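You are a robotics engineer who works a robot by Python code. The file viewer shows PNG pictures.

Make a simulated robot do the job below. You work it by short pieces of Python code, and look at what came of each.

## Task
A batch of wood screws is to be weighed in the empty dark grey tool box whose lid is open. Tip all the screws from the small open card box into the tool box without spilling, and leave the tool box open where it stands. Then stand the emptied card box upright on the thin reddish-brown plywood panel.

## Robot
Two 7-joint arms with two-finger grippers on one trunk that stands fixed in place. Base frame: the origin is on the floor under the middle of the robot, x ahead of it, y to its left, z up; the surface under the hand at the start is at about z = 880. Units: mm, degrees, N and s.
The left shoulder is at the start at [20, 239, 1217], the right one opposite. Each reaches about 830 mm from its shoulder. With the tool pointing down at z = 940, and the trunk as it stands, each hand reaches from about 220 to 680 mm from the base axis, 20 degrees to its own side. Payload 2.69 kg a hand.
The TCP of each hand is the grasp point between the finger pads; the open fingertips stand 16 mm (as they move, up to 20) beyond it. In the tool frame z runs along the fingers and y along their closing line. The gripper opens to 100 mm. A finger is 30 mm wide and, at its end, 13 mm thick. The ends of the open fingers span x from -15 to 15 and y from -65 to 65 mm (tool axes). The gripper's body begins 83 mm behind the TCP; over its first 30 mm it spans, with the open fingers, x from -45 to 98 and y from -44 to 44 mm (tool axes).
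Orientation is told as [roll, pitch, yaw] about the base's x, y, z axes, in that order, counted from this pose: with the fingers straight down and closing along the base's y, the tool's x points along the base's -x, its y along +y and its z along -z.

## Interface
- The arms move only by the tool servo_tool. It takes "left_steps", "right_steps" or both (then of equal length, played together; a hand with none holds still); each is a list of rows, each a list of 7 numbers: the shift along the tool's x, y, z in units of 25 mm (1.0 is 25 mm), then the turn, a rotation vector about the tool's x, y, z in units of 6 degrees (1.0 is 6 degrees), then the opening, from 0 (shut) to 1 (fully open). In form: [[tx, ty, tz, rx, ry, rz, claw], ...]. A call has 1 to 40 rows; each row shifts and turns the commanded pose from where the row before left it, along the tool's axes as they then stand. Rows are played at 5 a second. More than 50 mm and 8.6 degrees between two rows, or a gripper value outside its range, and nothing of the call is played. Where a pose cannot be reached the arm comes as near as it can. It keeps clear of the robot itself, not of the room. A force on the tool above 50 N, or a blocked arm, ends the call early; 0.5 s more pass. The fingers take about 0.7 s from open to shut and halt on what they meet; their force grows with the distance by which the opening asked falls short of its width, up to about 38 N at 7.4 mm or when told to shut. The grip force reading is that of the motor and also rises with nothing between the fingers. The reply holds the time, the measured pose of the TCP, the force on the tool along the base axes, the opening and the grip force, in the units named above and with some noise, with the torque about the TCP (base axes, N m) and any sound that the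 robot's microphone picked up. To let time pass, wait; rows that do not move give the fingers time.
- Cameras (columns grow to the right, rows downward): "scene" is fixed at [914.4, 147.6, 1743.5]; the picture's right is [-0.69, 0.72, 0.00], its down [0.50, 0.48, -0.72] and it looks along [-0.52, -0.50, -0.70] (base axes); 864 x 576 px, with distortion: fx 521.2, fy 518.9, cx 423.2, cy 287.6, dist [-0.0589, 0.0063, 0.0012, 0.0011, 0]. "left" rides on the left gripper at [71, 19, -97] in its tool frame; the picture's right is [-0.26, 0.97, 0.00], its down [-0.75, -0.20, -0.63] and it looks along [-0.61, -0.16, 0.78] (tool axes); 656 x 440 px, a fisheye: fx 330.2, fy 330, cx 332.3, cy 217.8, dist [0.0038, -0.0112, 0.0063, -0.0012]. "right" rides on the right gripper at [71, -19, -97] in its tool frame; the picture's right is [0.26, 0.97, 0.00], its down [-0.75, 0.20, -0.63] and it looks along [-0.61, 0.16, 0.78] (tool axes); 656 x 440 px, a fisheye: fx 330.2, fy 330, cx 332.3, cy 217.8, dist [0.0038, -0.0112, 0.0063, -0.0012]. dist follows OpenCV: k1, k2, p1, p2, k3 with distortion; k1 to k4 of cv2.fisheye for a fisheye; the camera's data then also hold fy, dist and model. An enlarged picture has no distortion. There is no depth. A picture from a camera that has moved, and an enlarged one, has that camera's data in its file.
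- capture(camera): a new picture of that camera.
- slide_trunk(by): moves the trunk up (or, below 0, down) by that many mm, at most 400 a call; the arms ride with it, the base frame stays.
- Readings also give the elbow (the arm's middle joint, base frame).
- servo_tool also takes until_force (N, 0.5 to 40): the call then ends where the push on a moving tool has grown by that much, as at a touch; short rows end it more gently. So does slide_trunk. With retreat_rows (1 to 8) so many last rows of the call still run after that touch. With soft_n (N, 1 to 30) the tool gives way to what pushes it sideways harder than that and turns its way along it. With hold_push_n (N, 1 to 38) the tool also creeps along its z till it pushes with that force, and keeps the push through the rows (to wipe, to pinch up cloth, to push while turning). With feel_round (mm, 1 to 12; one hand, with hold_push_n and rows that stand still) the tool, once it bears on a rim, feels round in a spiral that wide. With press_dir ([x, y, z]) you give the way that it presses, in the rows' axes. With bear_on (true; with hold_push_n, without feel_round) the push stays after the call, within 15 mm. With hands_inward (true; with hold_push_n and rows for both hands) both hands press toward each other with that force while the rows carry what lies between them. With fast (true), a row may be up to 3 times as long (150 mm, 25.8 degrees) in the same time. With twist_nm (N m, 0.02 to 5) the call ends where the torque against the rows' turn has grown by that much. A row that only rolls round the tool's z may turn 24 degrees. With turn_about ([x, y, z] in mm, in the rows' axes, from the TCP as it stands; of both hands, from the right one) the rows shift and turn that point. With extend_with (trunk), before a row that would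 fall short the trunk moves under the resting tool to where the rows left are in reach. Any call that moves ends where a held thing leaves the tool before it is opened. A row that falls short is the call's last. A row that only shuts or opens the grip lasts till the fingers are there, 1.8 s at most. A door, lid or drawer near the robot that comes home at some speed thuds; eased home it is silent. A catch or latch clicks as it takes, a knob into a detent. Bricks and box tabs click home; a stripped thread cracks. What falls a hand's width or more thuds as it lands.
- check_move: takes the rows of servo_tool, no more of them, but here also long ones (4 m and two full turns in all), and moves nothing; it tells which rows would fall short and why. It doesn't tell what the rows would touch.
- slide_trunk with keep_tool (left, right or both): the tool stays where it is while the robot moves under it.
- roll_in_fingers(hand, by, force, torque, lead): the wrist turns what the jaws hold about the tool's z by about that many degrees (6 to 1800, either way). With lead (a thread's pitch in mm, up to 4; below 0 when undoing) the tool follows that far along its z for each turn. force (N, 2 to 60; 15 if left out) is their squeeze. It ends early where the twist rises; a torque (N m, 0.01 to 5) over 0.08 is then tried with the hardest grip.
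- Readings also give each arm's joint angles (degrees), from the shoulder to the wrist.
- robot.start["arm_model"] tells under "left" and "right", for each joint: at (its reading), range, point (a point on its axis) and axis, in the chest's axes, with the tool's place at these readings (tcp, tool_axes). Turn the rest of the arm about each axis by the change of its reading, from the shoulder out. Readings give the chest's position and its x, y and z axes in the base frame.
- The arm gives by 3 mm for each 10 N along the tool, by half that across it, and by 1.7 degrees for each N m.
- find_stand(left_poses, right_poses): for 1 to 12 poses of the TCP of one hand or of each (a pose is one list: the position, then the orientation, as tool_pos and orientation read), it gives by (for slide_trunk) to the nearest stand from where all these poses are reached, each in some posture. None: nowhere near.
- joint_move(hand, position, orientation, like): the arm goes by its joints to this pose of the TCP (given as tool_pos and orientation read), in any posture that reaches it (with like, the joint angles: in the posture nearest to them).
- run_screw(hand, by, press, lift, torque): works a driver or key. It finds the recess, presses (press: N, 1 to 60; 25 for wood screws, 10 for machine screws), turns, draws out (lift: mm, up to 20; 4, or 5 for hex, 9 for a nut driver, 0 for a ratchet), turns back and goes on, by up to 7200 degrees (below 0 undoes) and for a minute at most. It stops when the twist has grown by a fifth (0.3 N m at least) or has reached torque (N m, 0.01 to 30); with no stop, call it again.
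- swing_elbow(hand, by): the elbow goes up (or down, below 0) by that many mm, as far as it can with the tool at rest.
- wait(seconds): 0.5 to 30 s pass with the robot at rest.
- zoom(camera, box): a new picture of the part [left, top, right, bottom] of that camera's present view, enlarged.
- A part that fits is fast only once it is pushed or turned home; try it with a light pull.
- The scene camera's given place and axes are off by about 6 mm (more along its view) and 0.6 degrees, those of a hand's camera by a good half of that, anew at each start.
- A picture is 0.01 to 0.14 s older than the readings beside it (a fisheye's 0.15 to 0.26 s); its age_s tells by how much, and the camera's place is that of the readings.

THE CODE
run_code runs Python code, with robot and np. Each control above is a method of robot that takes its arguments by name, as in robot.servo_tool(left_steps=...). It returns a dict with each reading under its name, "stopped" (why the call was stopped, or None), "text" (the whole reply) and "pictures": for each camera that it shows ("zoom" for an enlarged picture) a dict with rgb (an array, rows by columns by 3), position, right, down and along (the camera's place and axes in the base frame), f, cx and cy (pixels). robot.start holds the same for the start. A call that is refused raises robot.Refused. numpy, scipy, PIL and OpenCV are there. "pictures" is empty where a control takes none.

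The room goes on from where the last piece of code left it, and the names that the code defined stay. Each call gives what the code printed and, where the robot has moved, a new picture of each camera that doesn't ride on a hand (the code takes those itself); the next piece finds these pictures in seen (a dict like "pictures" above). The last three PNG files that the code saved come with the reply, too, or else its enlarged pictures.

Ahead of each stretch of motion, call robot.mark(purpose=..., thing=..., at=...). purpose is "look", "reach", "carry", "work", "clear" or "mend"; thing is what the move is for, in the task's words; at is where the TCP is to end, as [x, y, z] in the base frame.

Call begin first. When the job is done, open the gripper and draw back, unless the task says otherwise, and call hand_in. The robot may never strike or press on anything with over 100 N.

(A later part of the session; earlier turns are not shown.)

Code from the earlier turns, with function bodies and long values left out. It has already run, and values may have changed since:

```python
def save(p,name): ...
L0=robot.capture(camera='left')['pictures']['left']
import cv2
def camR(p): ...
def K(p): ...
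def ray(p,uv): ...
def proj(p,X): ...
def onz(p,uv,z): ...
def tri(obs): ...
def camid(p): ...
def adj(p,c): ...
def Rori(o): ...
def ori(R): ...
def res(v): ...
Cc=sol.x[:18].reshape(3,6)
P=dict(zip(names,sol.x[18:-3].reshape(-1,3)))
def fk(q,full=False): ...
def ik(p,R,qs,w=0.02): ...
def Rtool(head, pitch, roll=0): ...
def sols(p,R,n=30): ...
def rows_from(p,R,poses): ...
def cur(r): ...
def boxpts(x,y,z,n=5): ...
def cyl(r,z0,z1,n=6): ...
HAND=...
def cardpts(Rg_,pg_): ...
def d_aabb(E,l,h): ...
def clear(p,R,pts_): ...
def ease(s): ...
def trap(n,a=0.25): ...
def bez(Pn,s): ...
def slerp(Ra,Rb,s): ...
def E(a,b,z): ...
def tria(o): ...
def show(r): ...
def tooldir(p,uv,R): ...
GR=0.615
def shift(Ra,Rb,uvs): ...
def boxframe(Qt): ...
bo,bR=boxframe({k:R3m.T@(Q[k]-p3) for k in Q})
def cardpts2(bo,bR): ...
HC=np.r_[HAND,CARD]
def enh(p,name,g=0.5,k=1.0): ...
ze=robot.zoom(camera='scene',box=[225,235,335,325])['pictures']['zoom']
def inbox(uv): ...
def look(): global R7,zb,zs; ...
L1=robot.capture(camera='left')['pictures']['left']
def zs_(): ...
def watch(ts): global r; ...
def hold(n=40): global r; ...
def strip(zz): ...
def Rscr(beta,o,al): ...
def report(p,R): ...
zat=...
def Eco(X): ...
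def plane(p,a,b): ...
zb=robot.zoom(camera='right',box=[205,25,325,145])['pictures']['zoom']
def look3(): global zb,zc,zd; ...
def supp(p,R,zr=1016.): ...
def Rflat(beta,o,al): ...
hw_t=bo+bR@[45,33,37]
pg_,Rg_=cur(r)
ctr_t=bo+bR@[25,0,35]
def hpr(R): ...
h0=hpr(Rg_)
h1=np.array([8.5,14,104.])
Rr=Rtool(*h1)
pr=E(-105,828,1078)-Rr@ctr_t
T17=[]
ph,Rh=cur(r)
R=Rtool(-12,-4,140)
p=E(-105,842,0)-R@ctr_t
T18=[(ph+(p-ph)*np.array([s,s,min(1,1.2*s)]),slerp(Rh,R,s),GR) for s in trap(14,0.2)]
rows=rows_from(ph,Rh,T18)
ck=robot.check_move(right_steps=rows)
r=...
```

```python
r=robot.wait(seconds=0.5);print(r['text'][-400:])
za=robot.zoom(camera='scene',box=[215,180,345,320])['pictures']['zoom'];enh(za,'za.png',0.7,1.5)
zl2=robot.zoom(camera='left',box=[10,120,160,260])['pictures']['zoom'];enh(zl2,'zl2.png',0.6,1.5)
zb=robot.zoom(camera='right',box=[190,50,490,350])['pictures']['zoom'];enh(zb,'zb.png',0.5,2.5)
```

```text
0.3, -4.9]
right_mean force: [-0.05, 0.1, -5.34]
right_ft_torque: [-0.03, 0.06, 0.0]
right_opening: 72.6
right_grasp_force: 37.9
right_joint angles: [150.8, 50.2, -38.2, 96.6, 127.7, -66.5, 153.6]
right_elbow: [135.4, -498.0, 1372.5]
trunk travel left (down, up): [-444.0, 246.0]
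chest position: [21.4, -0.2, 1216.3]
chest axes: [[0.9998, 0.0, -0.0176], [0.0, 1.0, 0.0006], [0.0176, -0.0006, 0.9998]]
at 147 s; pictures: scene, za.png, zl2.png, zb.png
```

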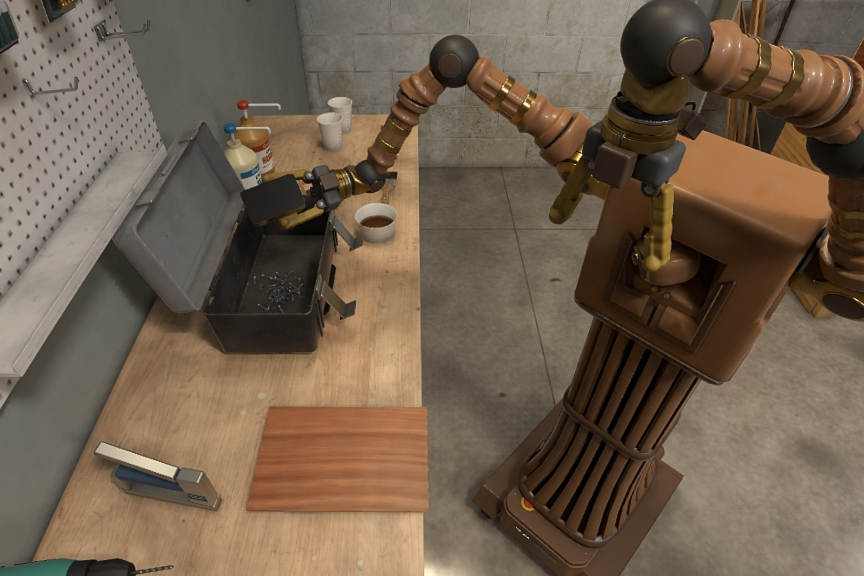

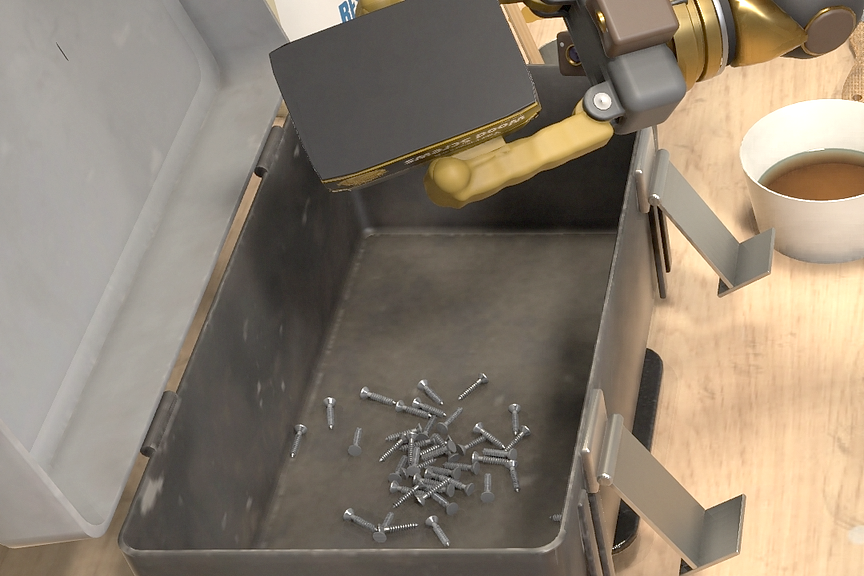

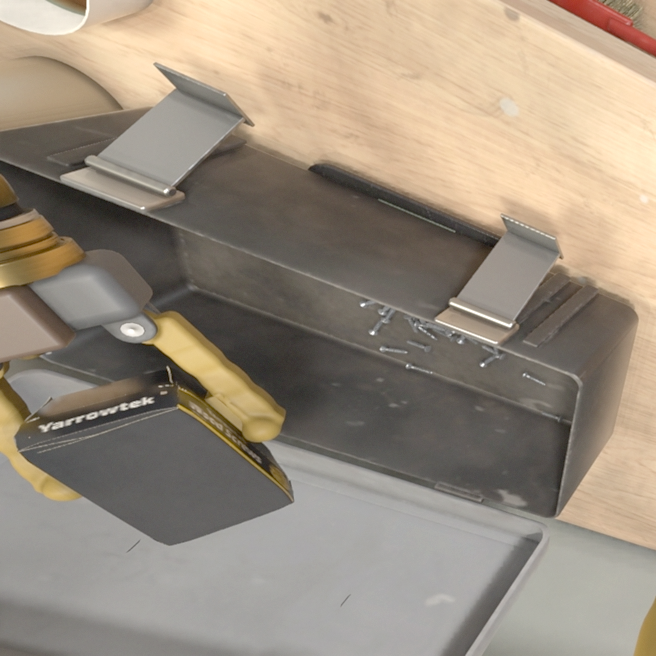

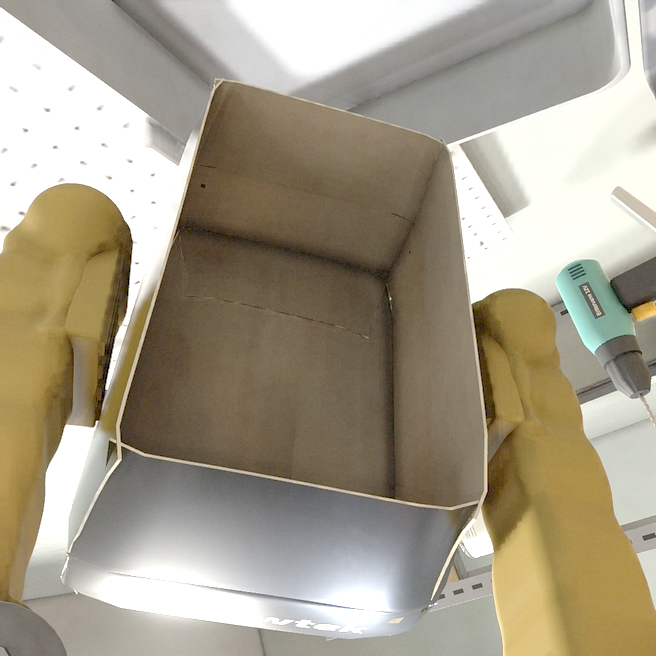

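```python
ze2=robot.zoom(camera='scene',box=[225,235,335,325])['pictures']['zoom']
a=np.asarray(ze['rgb']).astype(float);b=np.asarray(ze2['rgb']).astype(float)
enh({'rgb':np.vstack([a[180:520],b[180:520]])},'cmp.png',0.7,1.5)
zl3=robot.zoom(camera='left',box=[75,165,145,235])['pictures']['zoom'];enh(zl3,'zl3.png',0.6,1.8)
L2=robot.capture(camera='left')['pictures']['left']
im=[cv2.resize(np.asarray(x['rgb'])[160:240,70:150].astype(np.uint8),None,fx=6,fy=6,interpolation=cv2.INTER_CUBIC) for x in (L1,L2)]
enh({'rgb':np.hstack(im)},'cmpL.png',0.6,1.8)
```

```text
at 147 s; pictures: cmp.png, zl3.png, cmpL.png
```

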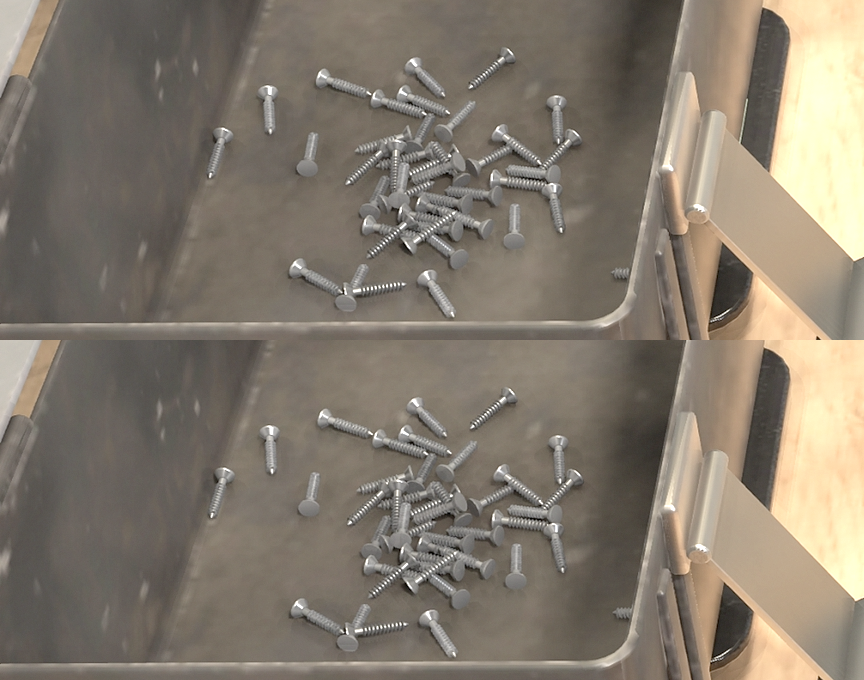

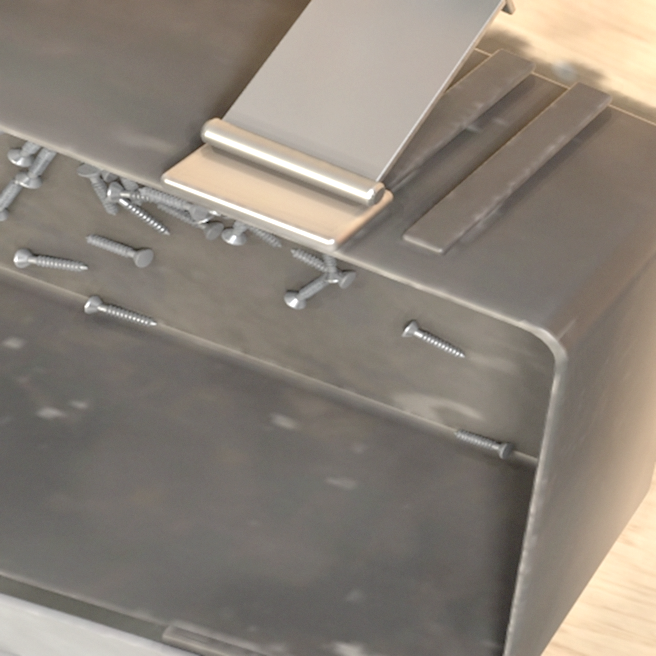

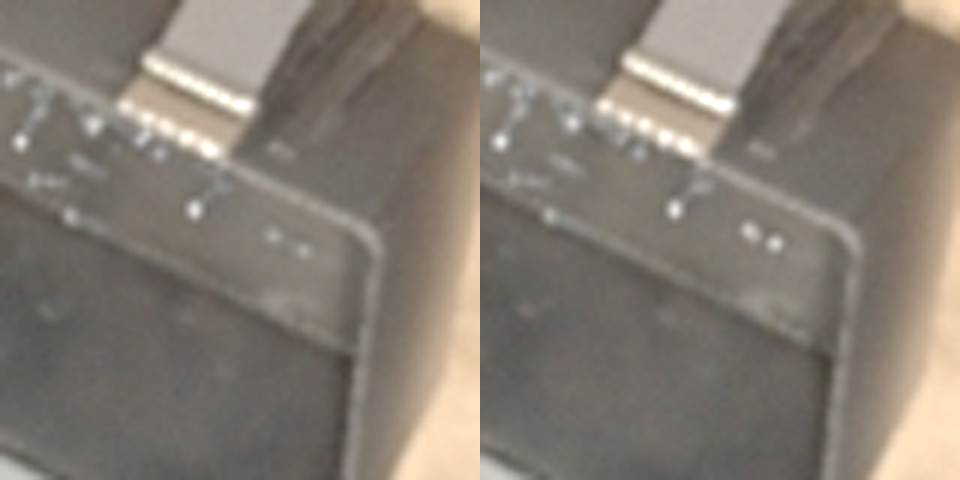

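```python
Lz=adj(zl3,Cc[1]);Xs=onz(Lz,[(457,435),(507,449),(410,328),(463,355)],892);print([Eco(x).tolist() for x in Xs])
uv=proj(adj(L2,Cc[1]),Xs);print(uv)
def crop(p,c,h=14,k=14):
    x,y=int(c[0]),int(c[1]);return cv2.resize(np.asarray(p['rgb'])[y-h:y+h,x-h:x+h].astype(np.uint8),None,fx=k,fy=k,interpolation=cv2.INTER_CUBIC)
c=uv[:2].mean(0)
enh({'rgb':np.hstack([crop(x,c) for x in (L0,L1,L2)])},'cmpL.png',0.8,2.5)
zw=robot.zoom(camera='scene',box=[130,200,270,380])['pictures']['zoom'];enh(zw,'zw.png',0.7,1.3)
zv=robot.zoom(camera='scene',box=[290,220,430,380])['pictures']['zoom'];enh(zv,'zv.png',0.9,1.1)
```

```text
[[-4.5, 949.8, 892.0], [14.4, 947.5, 892.0], [-25.6, 899.0, 892.0], [-6.1, 903.0, 892.0]]
[[120.35 214.87]
 [126.27 217.06]
 [115.16 198.3 ]
 [121.19 202.33]]
at 147 s; pictures: cmpL.png, zw.png, zv.png
```

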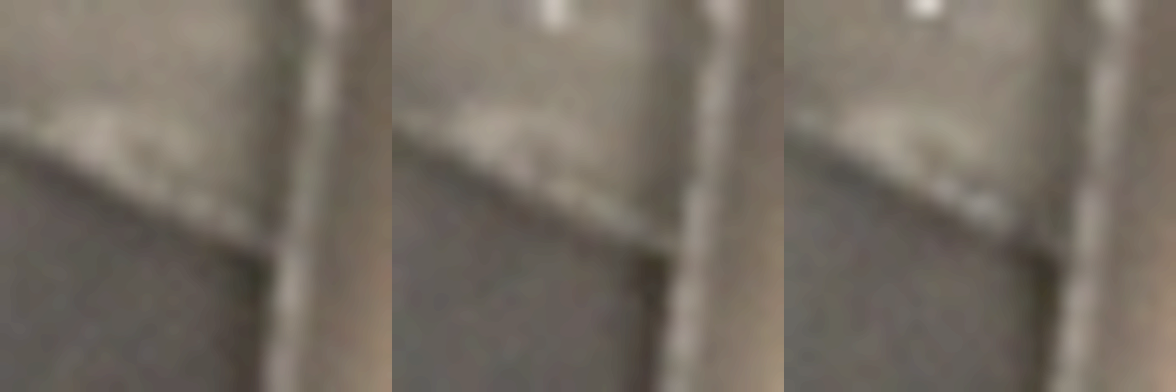

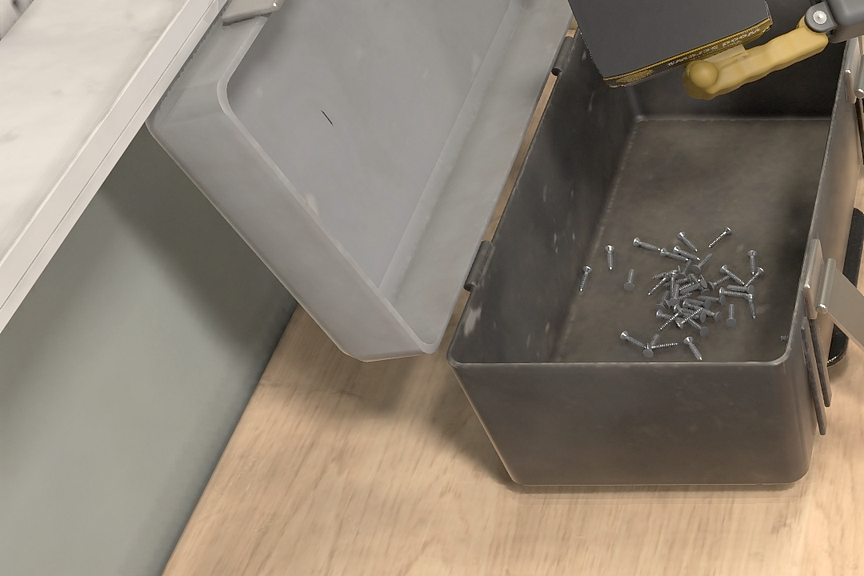

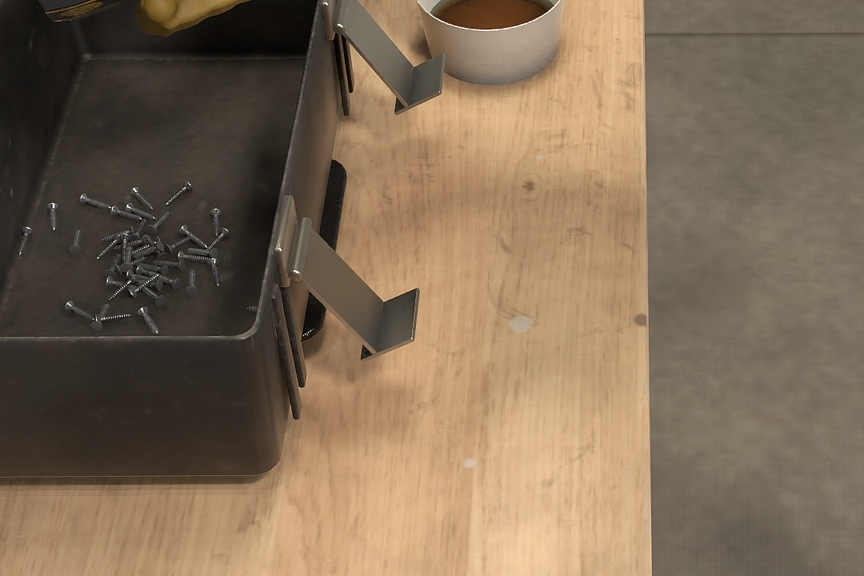

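```python
pi_,Ri=cur(r);h0=hpr(Ri);print(h0)
HP=18;hp=np.array([np.cos(np.radians(HP)),np.sin(np.radians(HP)),0])
h1=np.array([HP,16.65,0.]);Rp=Rtool(*h1)
pan=np.mean([P[k] for k in('p1','p2','p3','p4')],0);print(pan)
pp=pan-Rp@bo;print(pp,Rp@bR)
pabove=pp+[0,0,12]
T19=[]
for s in trap(28,0.22):
    a=min(1,s/0.88);h=h0+(h1-h0)*a
    T19.append((bez([pi_,pi_+[20,120,25],pp+[-15,-25,235],pabove],s),Rtool(*h),GR))
print([clear(p,R,HC) for p,R,c in T19]);print([round((p+HC@R.T)[:,2].min()) for p,R,c in T19])
rows=rows_from(pi_,Ri,T19);A=np.array(rows);mx=np.linalg.norm(A[:,3:6],axis=1).max()*6;print(mx,np.linalg.norm(A[:,:3],axis=1).max()*25)
ck=robot.check_move(right_steps=rows_from(pi_,Ri,T19+[(pp,Rp,GR),(pp-90*hp+[0,0,40],Rp,1),(pp-130*hp+[0,0,160],Rp,1)]));print(ck['text'])
q=np.array(r['right_joint angles'])
for p,R,c in T19[3::4]:
    q,e=ik(p+[-20,0,0],R,q,0.02);print(q.round(0),round(e,1),fk(q,True)[2][3].round(0))
```

```text
[-12.04  -3.73 140.04]
[ 683.34 -266.43  884.44]
[ 672.85 -269.4   918.87] [[ 0.95 -0.31  0.  ]
 [ 0.31  0.95 -0.01]
 [-0.    0.01  1.  ]]
[(22, 0), (25, 0), (30, 0), (38, 0), (47, 0), (59, 0), (70, 0), (77, 0), (77, 0), (75, 0), (70, 0), (65, 0), (62, 0), (63, 0), (66, 0), (71, 0), (77, 0), (81, 0), (86, 0), (91, 0), (96, 0), (98, 0), (96, 9), (91, 7), (86, 7), (83, 7), (82, 7), (82, 7)]
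[1044, 1047, 1052, 1059, 1069, 1081, 1091, 1096, 1097, 1096, 1092, 1087, 1082, 1076, 1069, 1061, 1049, 1036, 1022, 1007, 991, 973, 953, 934, 918, 906, 898, 896]
7.927106442335413 25.936406512949294
every row is in reach
[149.  46. -39. 100. 128. -68. 145.] 0.0 [ 148. -485. 1384.]
[144.  33. -37. 108. 133. -71. 122.] 0.0 [ 192. -431. 1412.]
[136.  17. -33. 111. 140. -73.  99.] 0.0 [ 248. -351. 1418.]
[127.   2. -31. 109. 148. -73.  78.] 0.0 [ 294. -265. 1388.]
[114. -10. -33. 100. 153. -72.  57.] 0.0 [ 323. -200. 1325.]
[101. -14. -35.  87. 159. -69.  42.] 0.0 [ 337. -181. 1250.]
[ 95. -13. -34.  82. 162. -68.  40.] 0.0 [ 340. -186. 1220.]
at 147 s; pictures: scene
```

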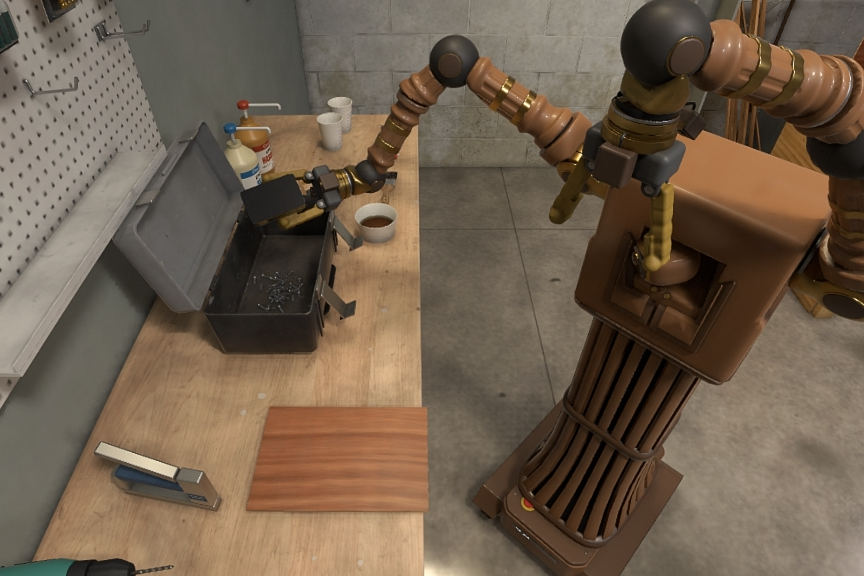

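```python
HP=26;hp=np.array([np.cos(np.radians(HP)),np.sin(np.radians(HP)),0])
h1=np.array([HP,16.65,0.]);Rp=Rtool(*h1)
pp=pan-Rp@bo;pabove=pp+[0,0,12]
T19=[]
for s in trap(28,0.22):
    a=min(1,s/0.88);h=h0+(h1-h0)*np.array([1-(1-a)**1.6,a,a])
    T19.append((bez([pi_,pi_+[20,120,25],pp+[-15,-20,235],pabove],s),Rtool(*h),GR))
cl=[clear(p,R,HC)[0] for p,R,c in T19];print(cl)
rows=rows_from(pi_,Ri,T19);A=np.array(rows);mx=np.linalg.norm(A[:,3:6],axis=1).max()*6;print(mx)
ck=robot.check_move(right_steps=rows_from(pi_,Ri,T19+[(pp,Rp,GR),(pp-80*hp+[0,0,45],Rp,1),(pp-110*hp+[0,0,160],Rp,1)]));print(ck['text'])
q=np.array(r['right_joint angles'])
for p,R,c in T19[3::4]:
    q,e=ik(p+[-20,0,0],R,q,0.02);print(q.round(0),round(e,1),fk(q,True)[2][3].round(0))
if 'every row' in ck['text'] and mx<8.6 and min(cl)>=20:
    robot.mark(purpose='carry',thing='emptied card box onto the plywood panel',at=[float(x) for x in pp])
    r=robot.servo_tool(right_steps=rows);show(r)
    R7=robot.capture(camera='right')['pictures']['right'];save(R7,'r7.png')
    zs=robot.zoom(camera='scene',box=[235,330,495,520])['pictures']['zoom'];save(zs,'zs.png')
```

```text
[22, 25, 30, 37, 47, 59, 69, 75, 77, 74, 70, 65, 63, 63, 65, 67, 69, 71, 74, 76, 78, 75, 69, 65, 59, 53, 50, 49]
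7.892108536024828
every row is in reach
[149.  47. -39.  99. 125. -68. 147.] 0.0 [ 147. -487. 1382.]
[144.  36. -38. 103. 123. -71. 126.] 0.0 [ 184. -445. 1405.]
[137.  24. -33. 105. 125. -74. 102.] 0.0 [ 236. -384. 1410.]
[128.  10. -30. 102. 131. -75.  78.] 0.0 [ 286. -313. 1387.]
[116.  -1. -30.  94. 138. -74.  54.] 0.0 [ 323. -251. 1332.]
[102.  -5. -30.  83. 146. -71.  38.] 0.0 [ 341. -226. 1258.]
[ 96.  -4. -28.  77. 148. -69.  36.] 0.0 [ 344. -230. 1226.]
{'stopped': None, 'time_s': 153.0, 'right_tool_pos': [674.1, -271.3, 932.3], 'right_orientation': [-0.7, 73.8, -154.7], 'right_ft_force': [-0.3, 0.3, -5.1], 'right_ft_torque': [-0.01, 0.02, -0.02], 'right_opening': 72.6, 'right_grasp_force': 37.6, 'right_joint angles': [97.3, -3.7, -28.0, 76.5, 147.9, -69.4, 36.3], 'right_elbow': [344.5, -233.5, 1231.7], "right joints allow a turn about the tool's z of": [160.0, -220.0], 'chest position': [21.7, 0.1, 1216.5]}
at 153 s; pictures: scene, r7.png, zs.png
```

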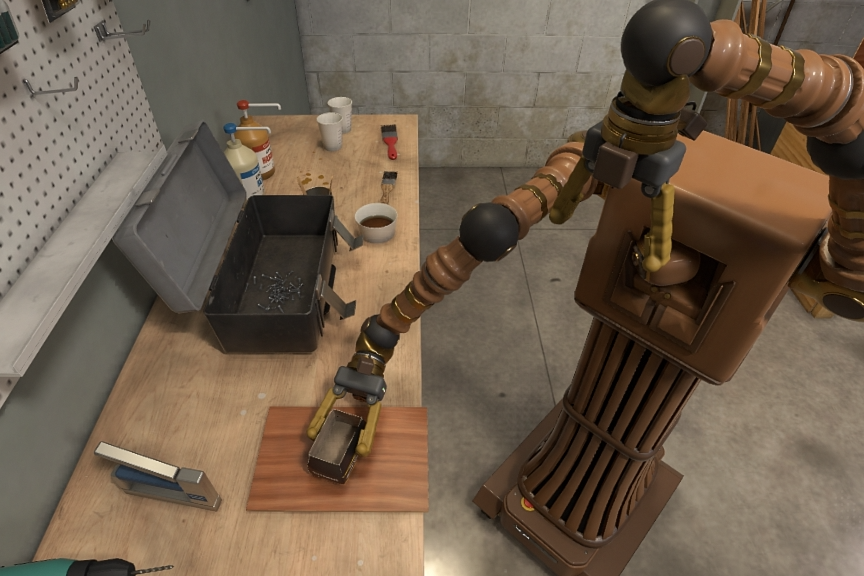

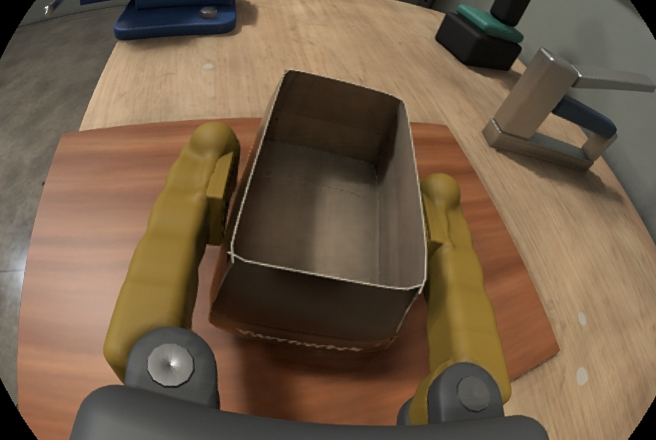

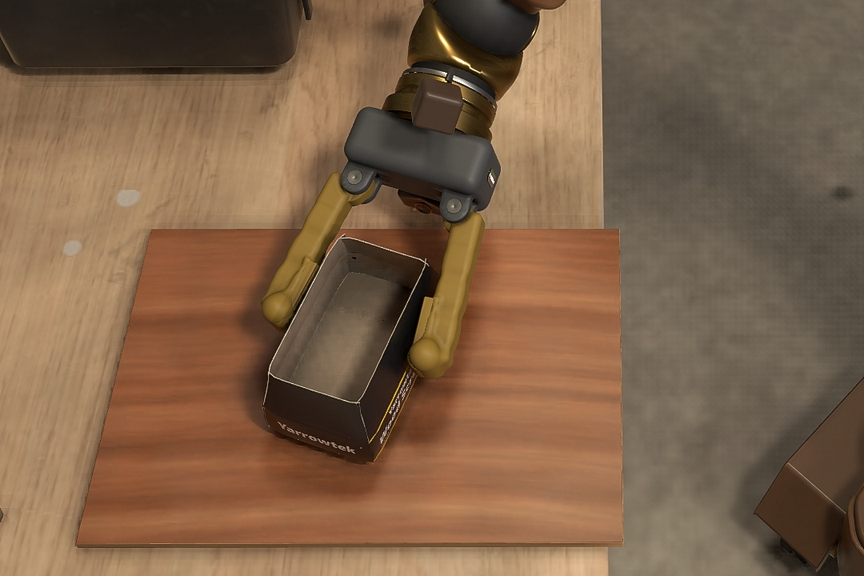

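```python
pj,Rj=cur(r)
T20=[(pj-np.array([0,0,c]),Rj,GR) for c in np.cumsum([2.5,3.5,3,2]+[1.2]*8)]
robot.mark(purpose='carry',thing='emptied card box onto the plywood panel',at=[float(x) for x in pp])
r=robot.servo_tool(right_steps=rows_from(pj,Rj,T20),until_force=4.5);show(r)
zs=robot.zoom(camera='scene',box=[280,380,400,495])['pictures']['zoom'];save(zs,'zs.png')
```

```text
{'stopped': "stopped in row 7 (right hand): the force on the tool changed by as much as was asked; the commanded pose now lies on the row's line, as far along as the tool got", 'time_s': 155.0, 'right_tool_pos': [675.8, -271.5, 921.2], 'right_orientation': [0.1, 73.5, -153.9], 'right_ft_force': [-0.2, 0.4, -5.5], 'right_ft_torque': [-0.02, 0.06, 0.04], 'right_opening': 72.6, 'right_grasp_force': 37.5, 'right_joint angles': [96.9, -1.5, -24.7, 75.2, 146.1, -67.6, 33.6], 'right_elbow': [344.4, -240.0, 1227.3], "right joints allow a turn about the tool's z of": [160.0, -220.0], 'chest position': [22.0, 0.0, 1215.2]}
at 155 s; pictures: scene, zs.png
```

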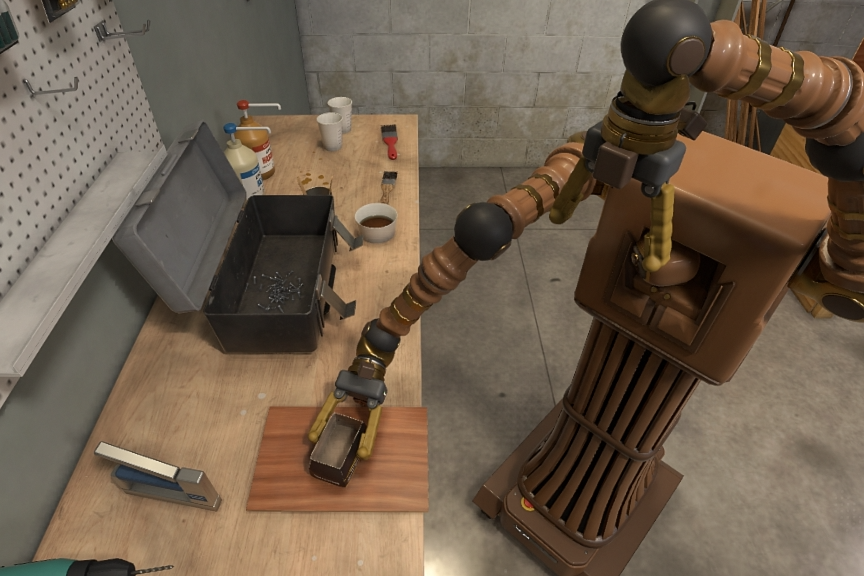

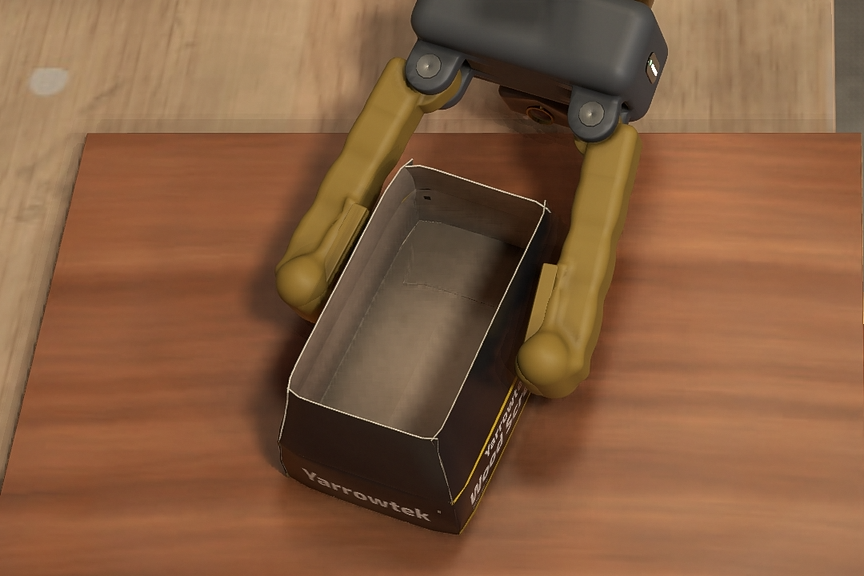

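```python
pk,Rk=cur(r)
pl_=pk-[0,0,1.8]
robot.mark(purpose='carry',thing='emptied card box onto the plywood panel',at=[float(x) for x in pl_])
r=robot.servo_tool(right_steps=rows_from(pk,Rk,[(pk-[0,0,1.0],Rk,GR),(pl_,Rk,GR)]));show(r)
pend=pl_-100*hp+[0,0,170]
T21=[(pl_,Rk,0.78),(pl_,Rk,0.9),(pl_,Rk,1.0),(pl_,Rk,1.0)]+[(bez([pl_,pl_-60*hp+[0,0,40],pend],s),Rk,1.0) for s in trap(11,0.3)]
print([clear(p,R,HAND)[0] for p,R,c in T21])
rows=rows_from(pl_,Rk,T21);ck=robot.check_move(right_steps=rows);print(ck['text'])
if 'every row' in ck['text']:
    robot.mark(purpose='clear',thing='emptied card box on the plywood panel',at=[float(x) for x in pend])
    r=robot.servo_tool(right_steps=rows);show(r)
    zs=robot.zoom(camera='scene',box=[235,380,445,525])['pictures']['zoom'];save(zs,'zs.png')
    R7=robot.capture(camera='right')['pictures']['right'];save(R7,'r7.png')
    z2b=robot.zoom(camera='scene',box=[100,100,430,370])['pictures']['zoom'];save(z2b,'z2b.png')
```

```text
{'stopped': None, 'time_s': 155.5, 'right_tool_pos': [675.6, -271.3, 921.2], 'right_orientation': [0.4, 73.6, -153.6], 'right_ft_force': [0.6, -0.4, -2.8], 'right_ft_torque': [-0.17, 0.13, 0.03], 'right_opening': 72.6, 'right_grasp_force': 38.4, 'right_joint angles': [96.9, -1.5, -24.7, 75.2, 146.2, -67.7, 33.5], 'right_elbow': [344.4, -240.0, 1227.3], "right joints allow a turn about the tool's z of": [160.0, -220.0], 'chest position': [22.0, 0.0, 1215.3]}
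[44, 44, 44, 44, 44, 44, 47, 53, 61, 70, 80, 83, 91, 98, 100]
every row is in reach
{'stopped': None, 'time_s': 160.5, 'right_tool_pos': [585.1, -315.0, 1088.8], 'right_orientation': [0.1, 73.7, -154.1], 'right_ft_force': [1.0, -0.2, -0.3], 'right_ft_torque': [-0.03, -0.02, 0.02], 'right_opening': 99.9, 'right_grasp_force': 0.1, 'right_joint angles': [125.3, -4.3, -34.4, 109.3, 133.5, -80.4, 36.6], 'right_elbow': [295.6, -235.5, 1385.0], "right joints allow a turn about the tool's z of": [240.0, -90.0], 'chest position': [21.5, 0.1, 1215.1]}
at 161 s; pictures: scene, zs.png, r7.png, z2b.png
```

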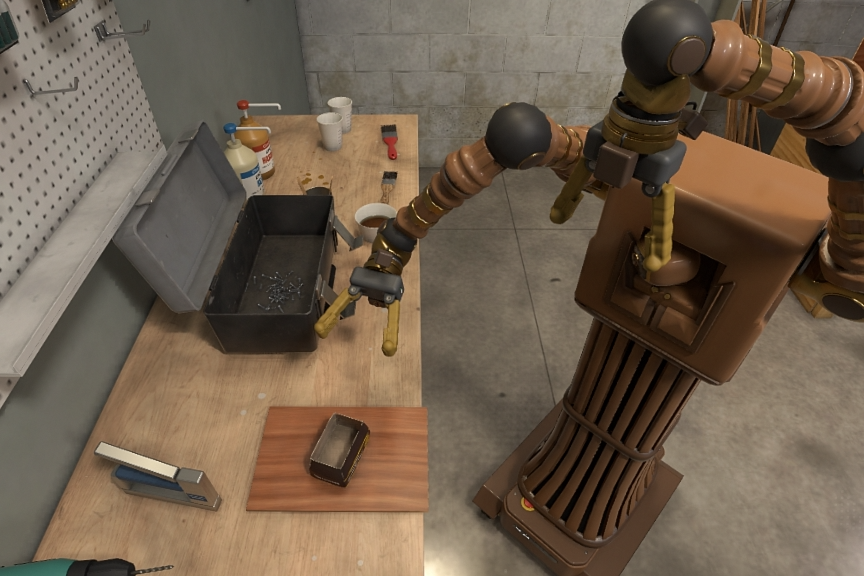

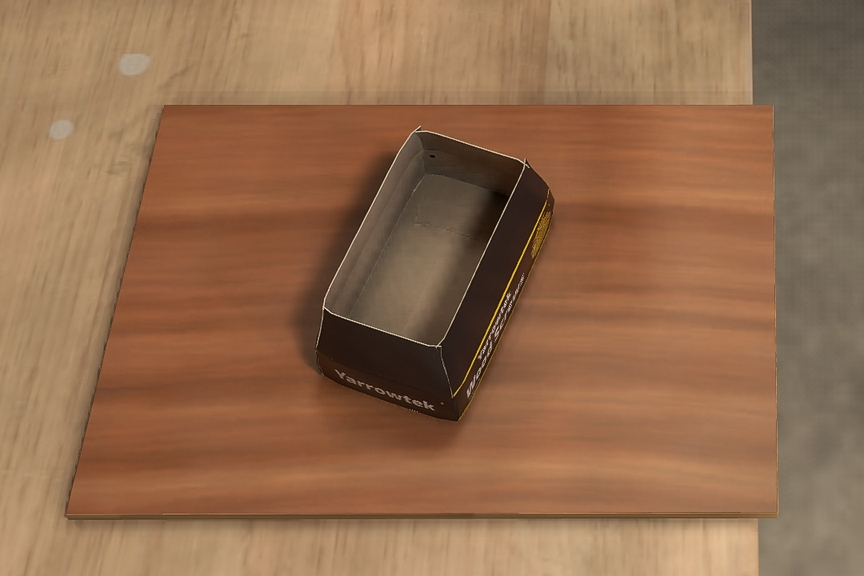

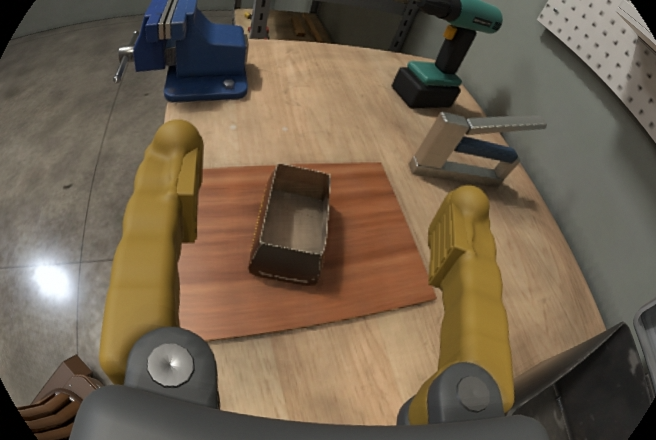

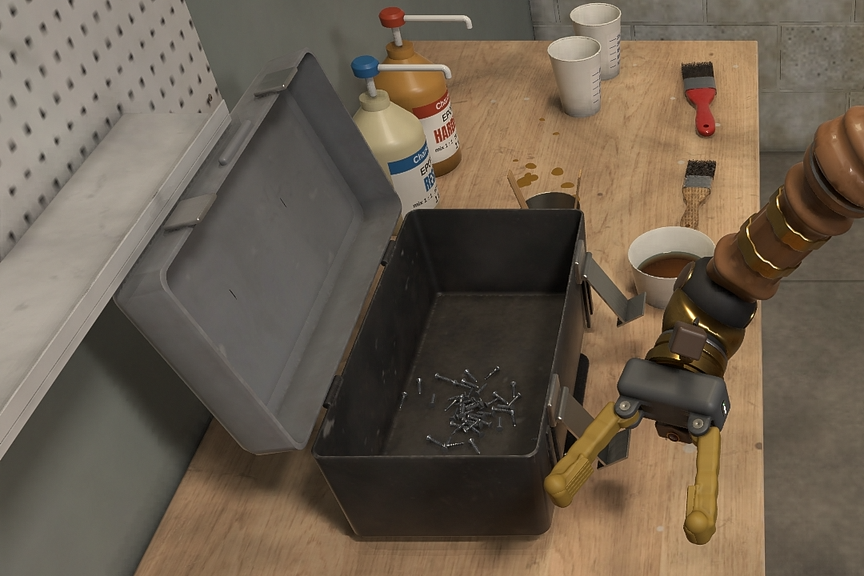

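```python
za=robot.zoom(camera='scene',box=[305,455,365,495])['pictures']['zoom'];enh(za,'za.png',0.6,1.6)
zb=robot.zoom(camera='right',box=[240,160,350,290])['pictures']['zoom'];enh(zb,'zb.png',0.6,1.6)
zd=zat('left',pan+[0,0,25],40);enh(zd,'zd.png',0.6,1.6)
```

```text
at 161 s; pictures: za.png, zb.png, zd.png
```

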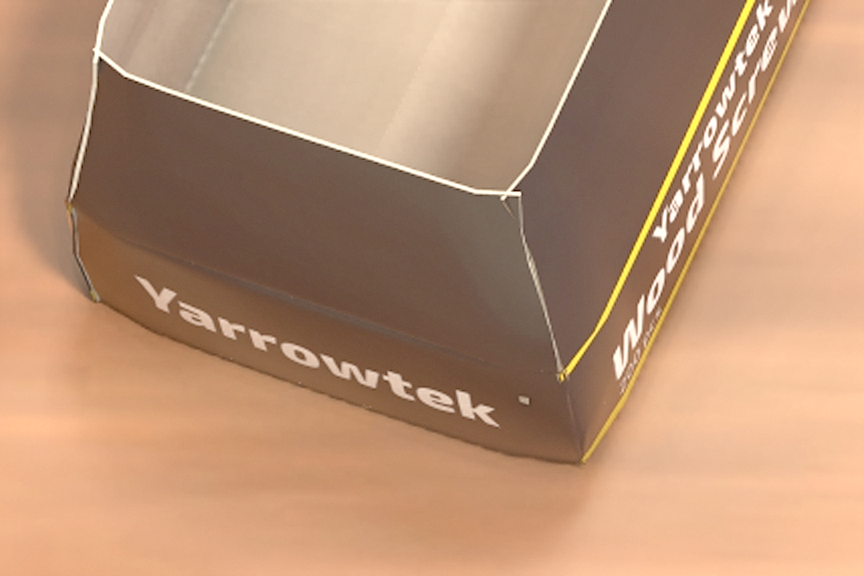

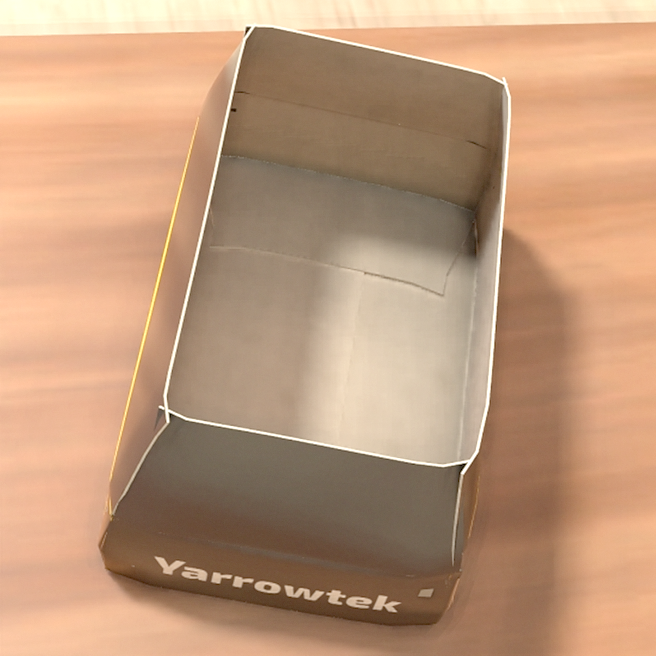

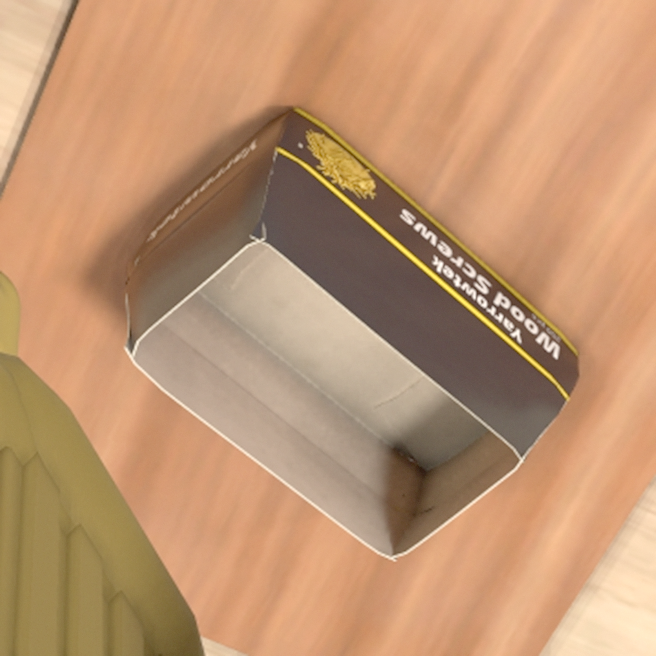

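Request:
hand_in()

```text
Handed in.
```

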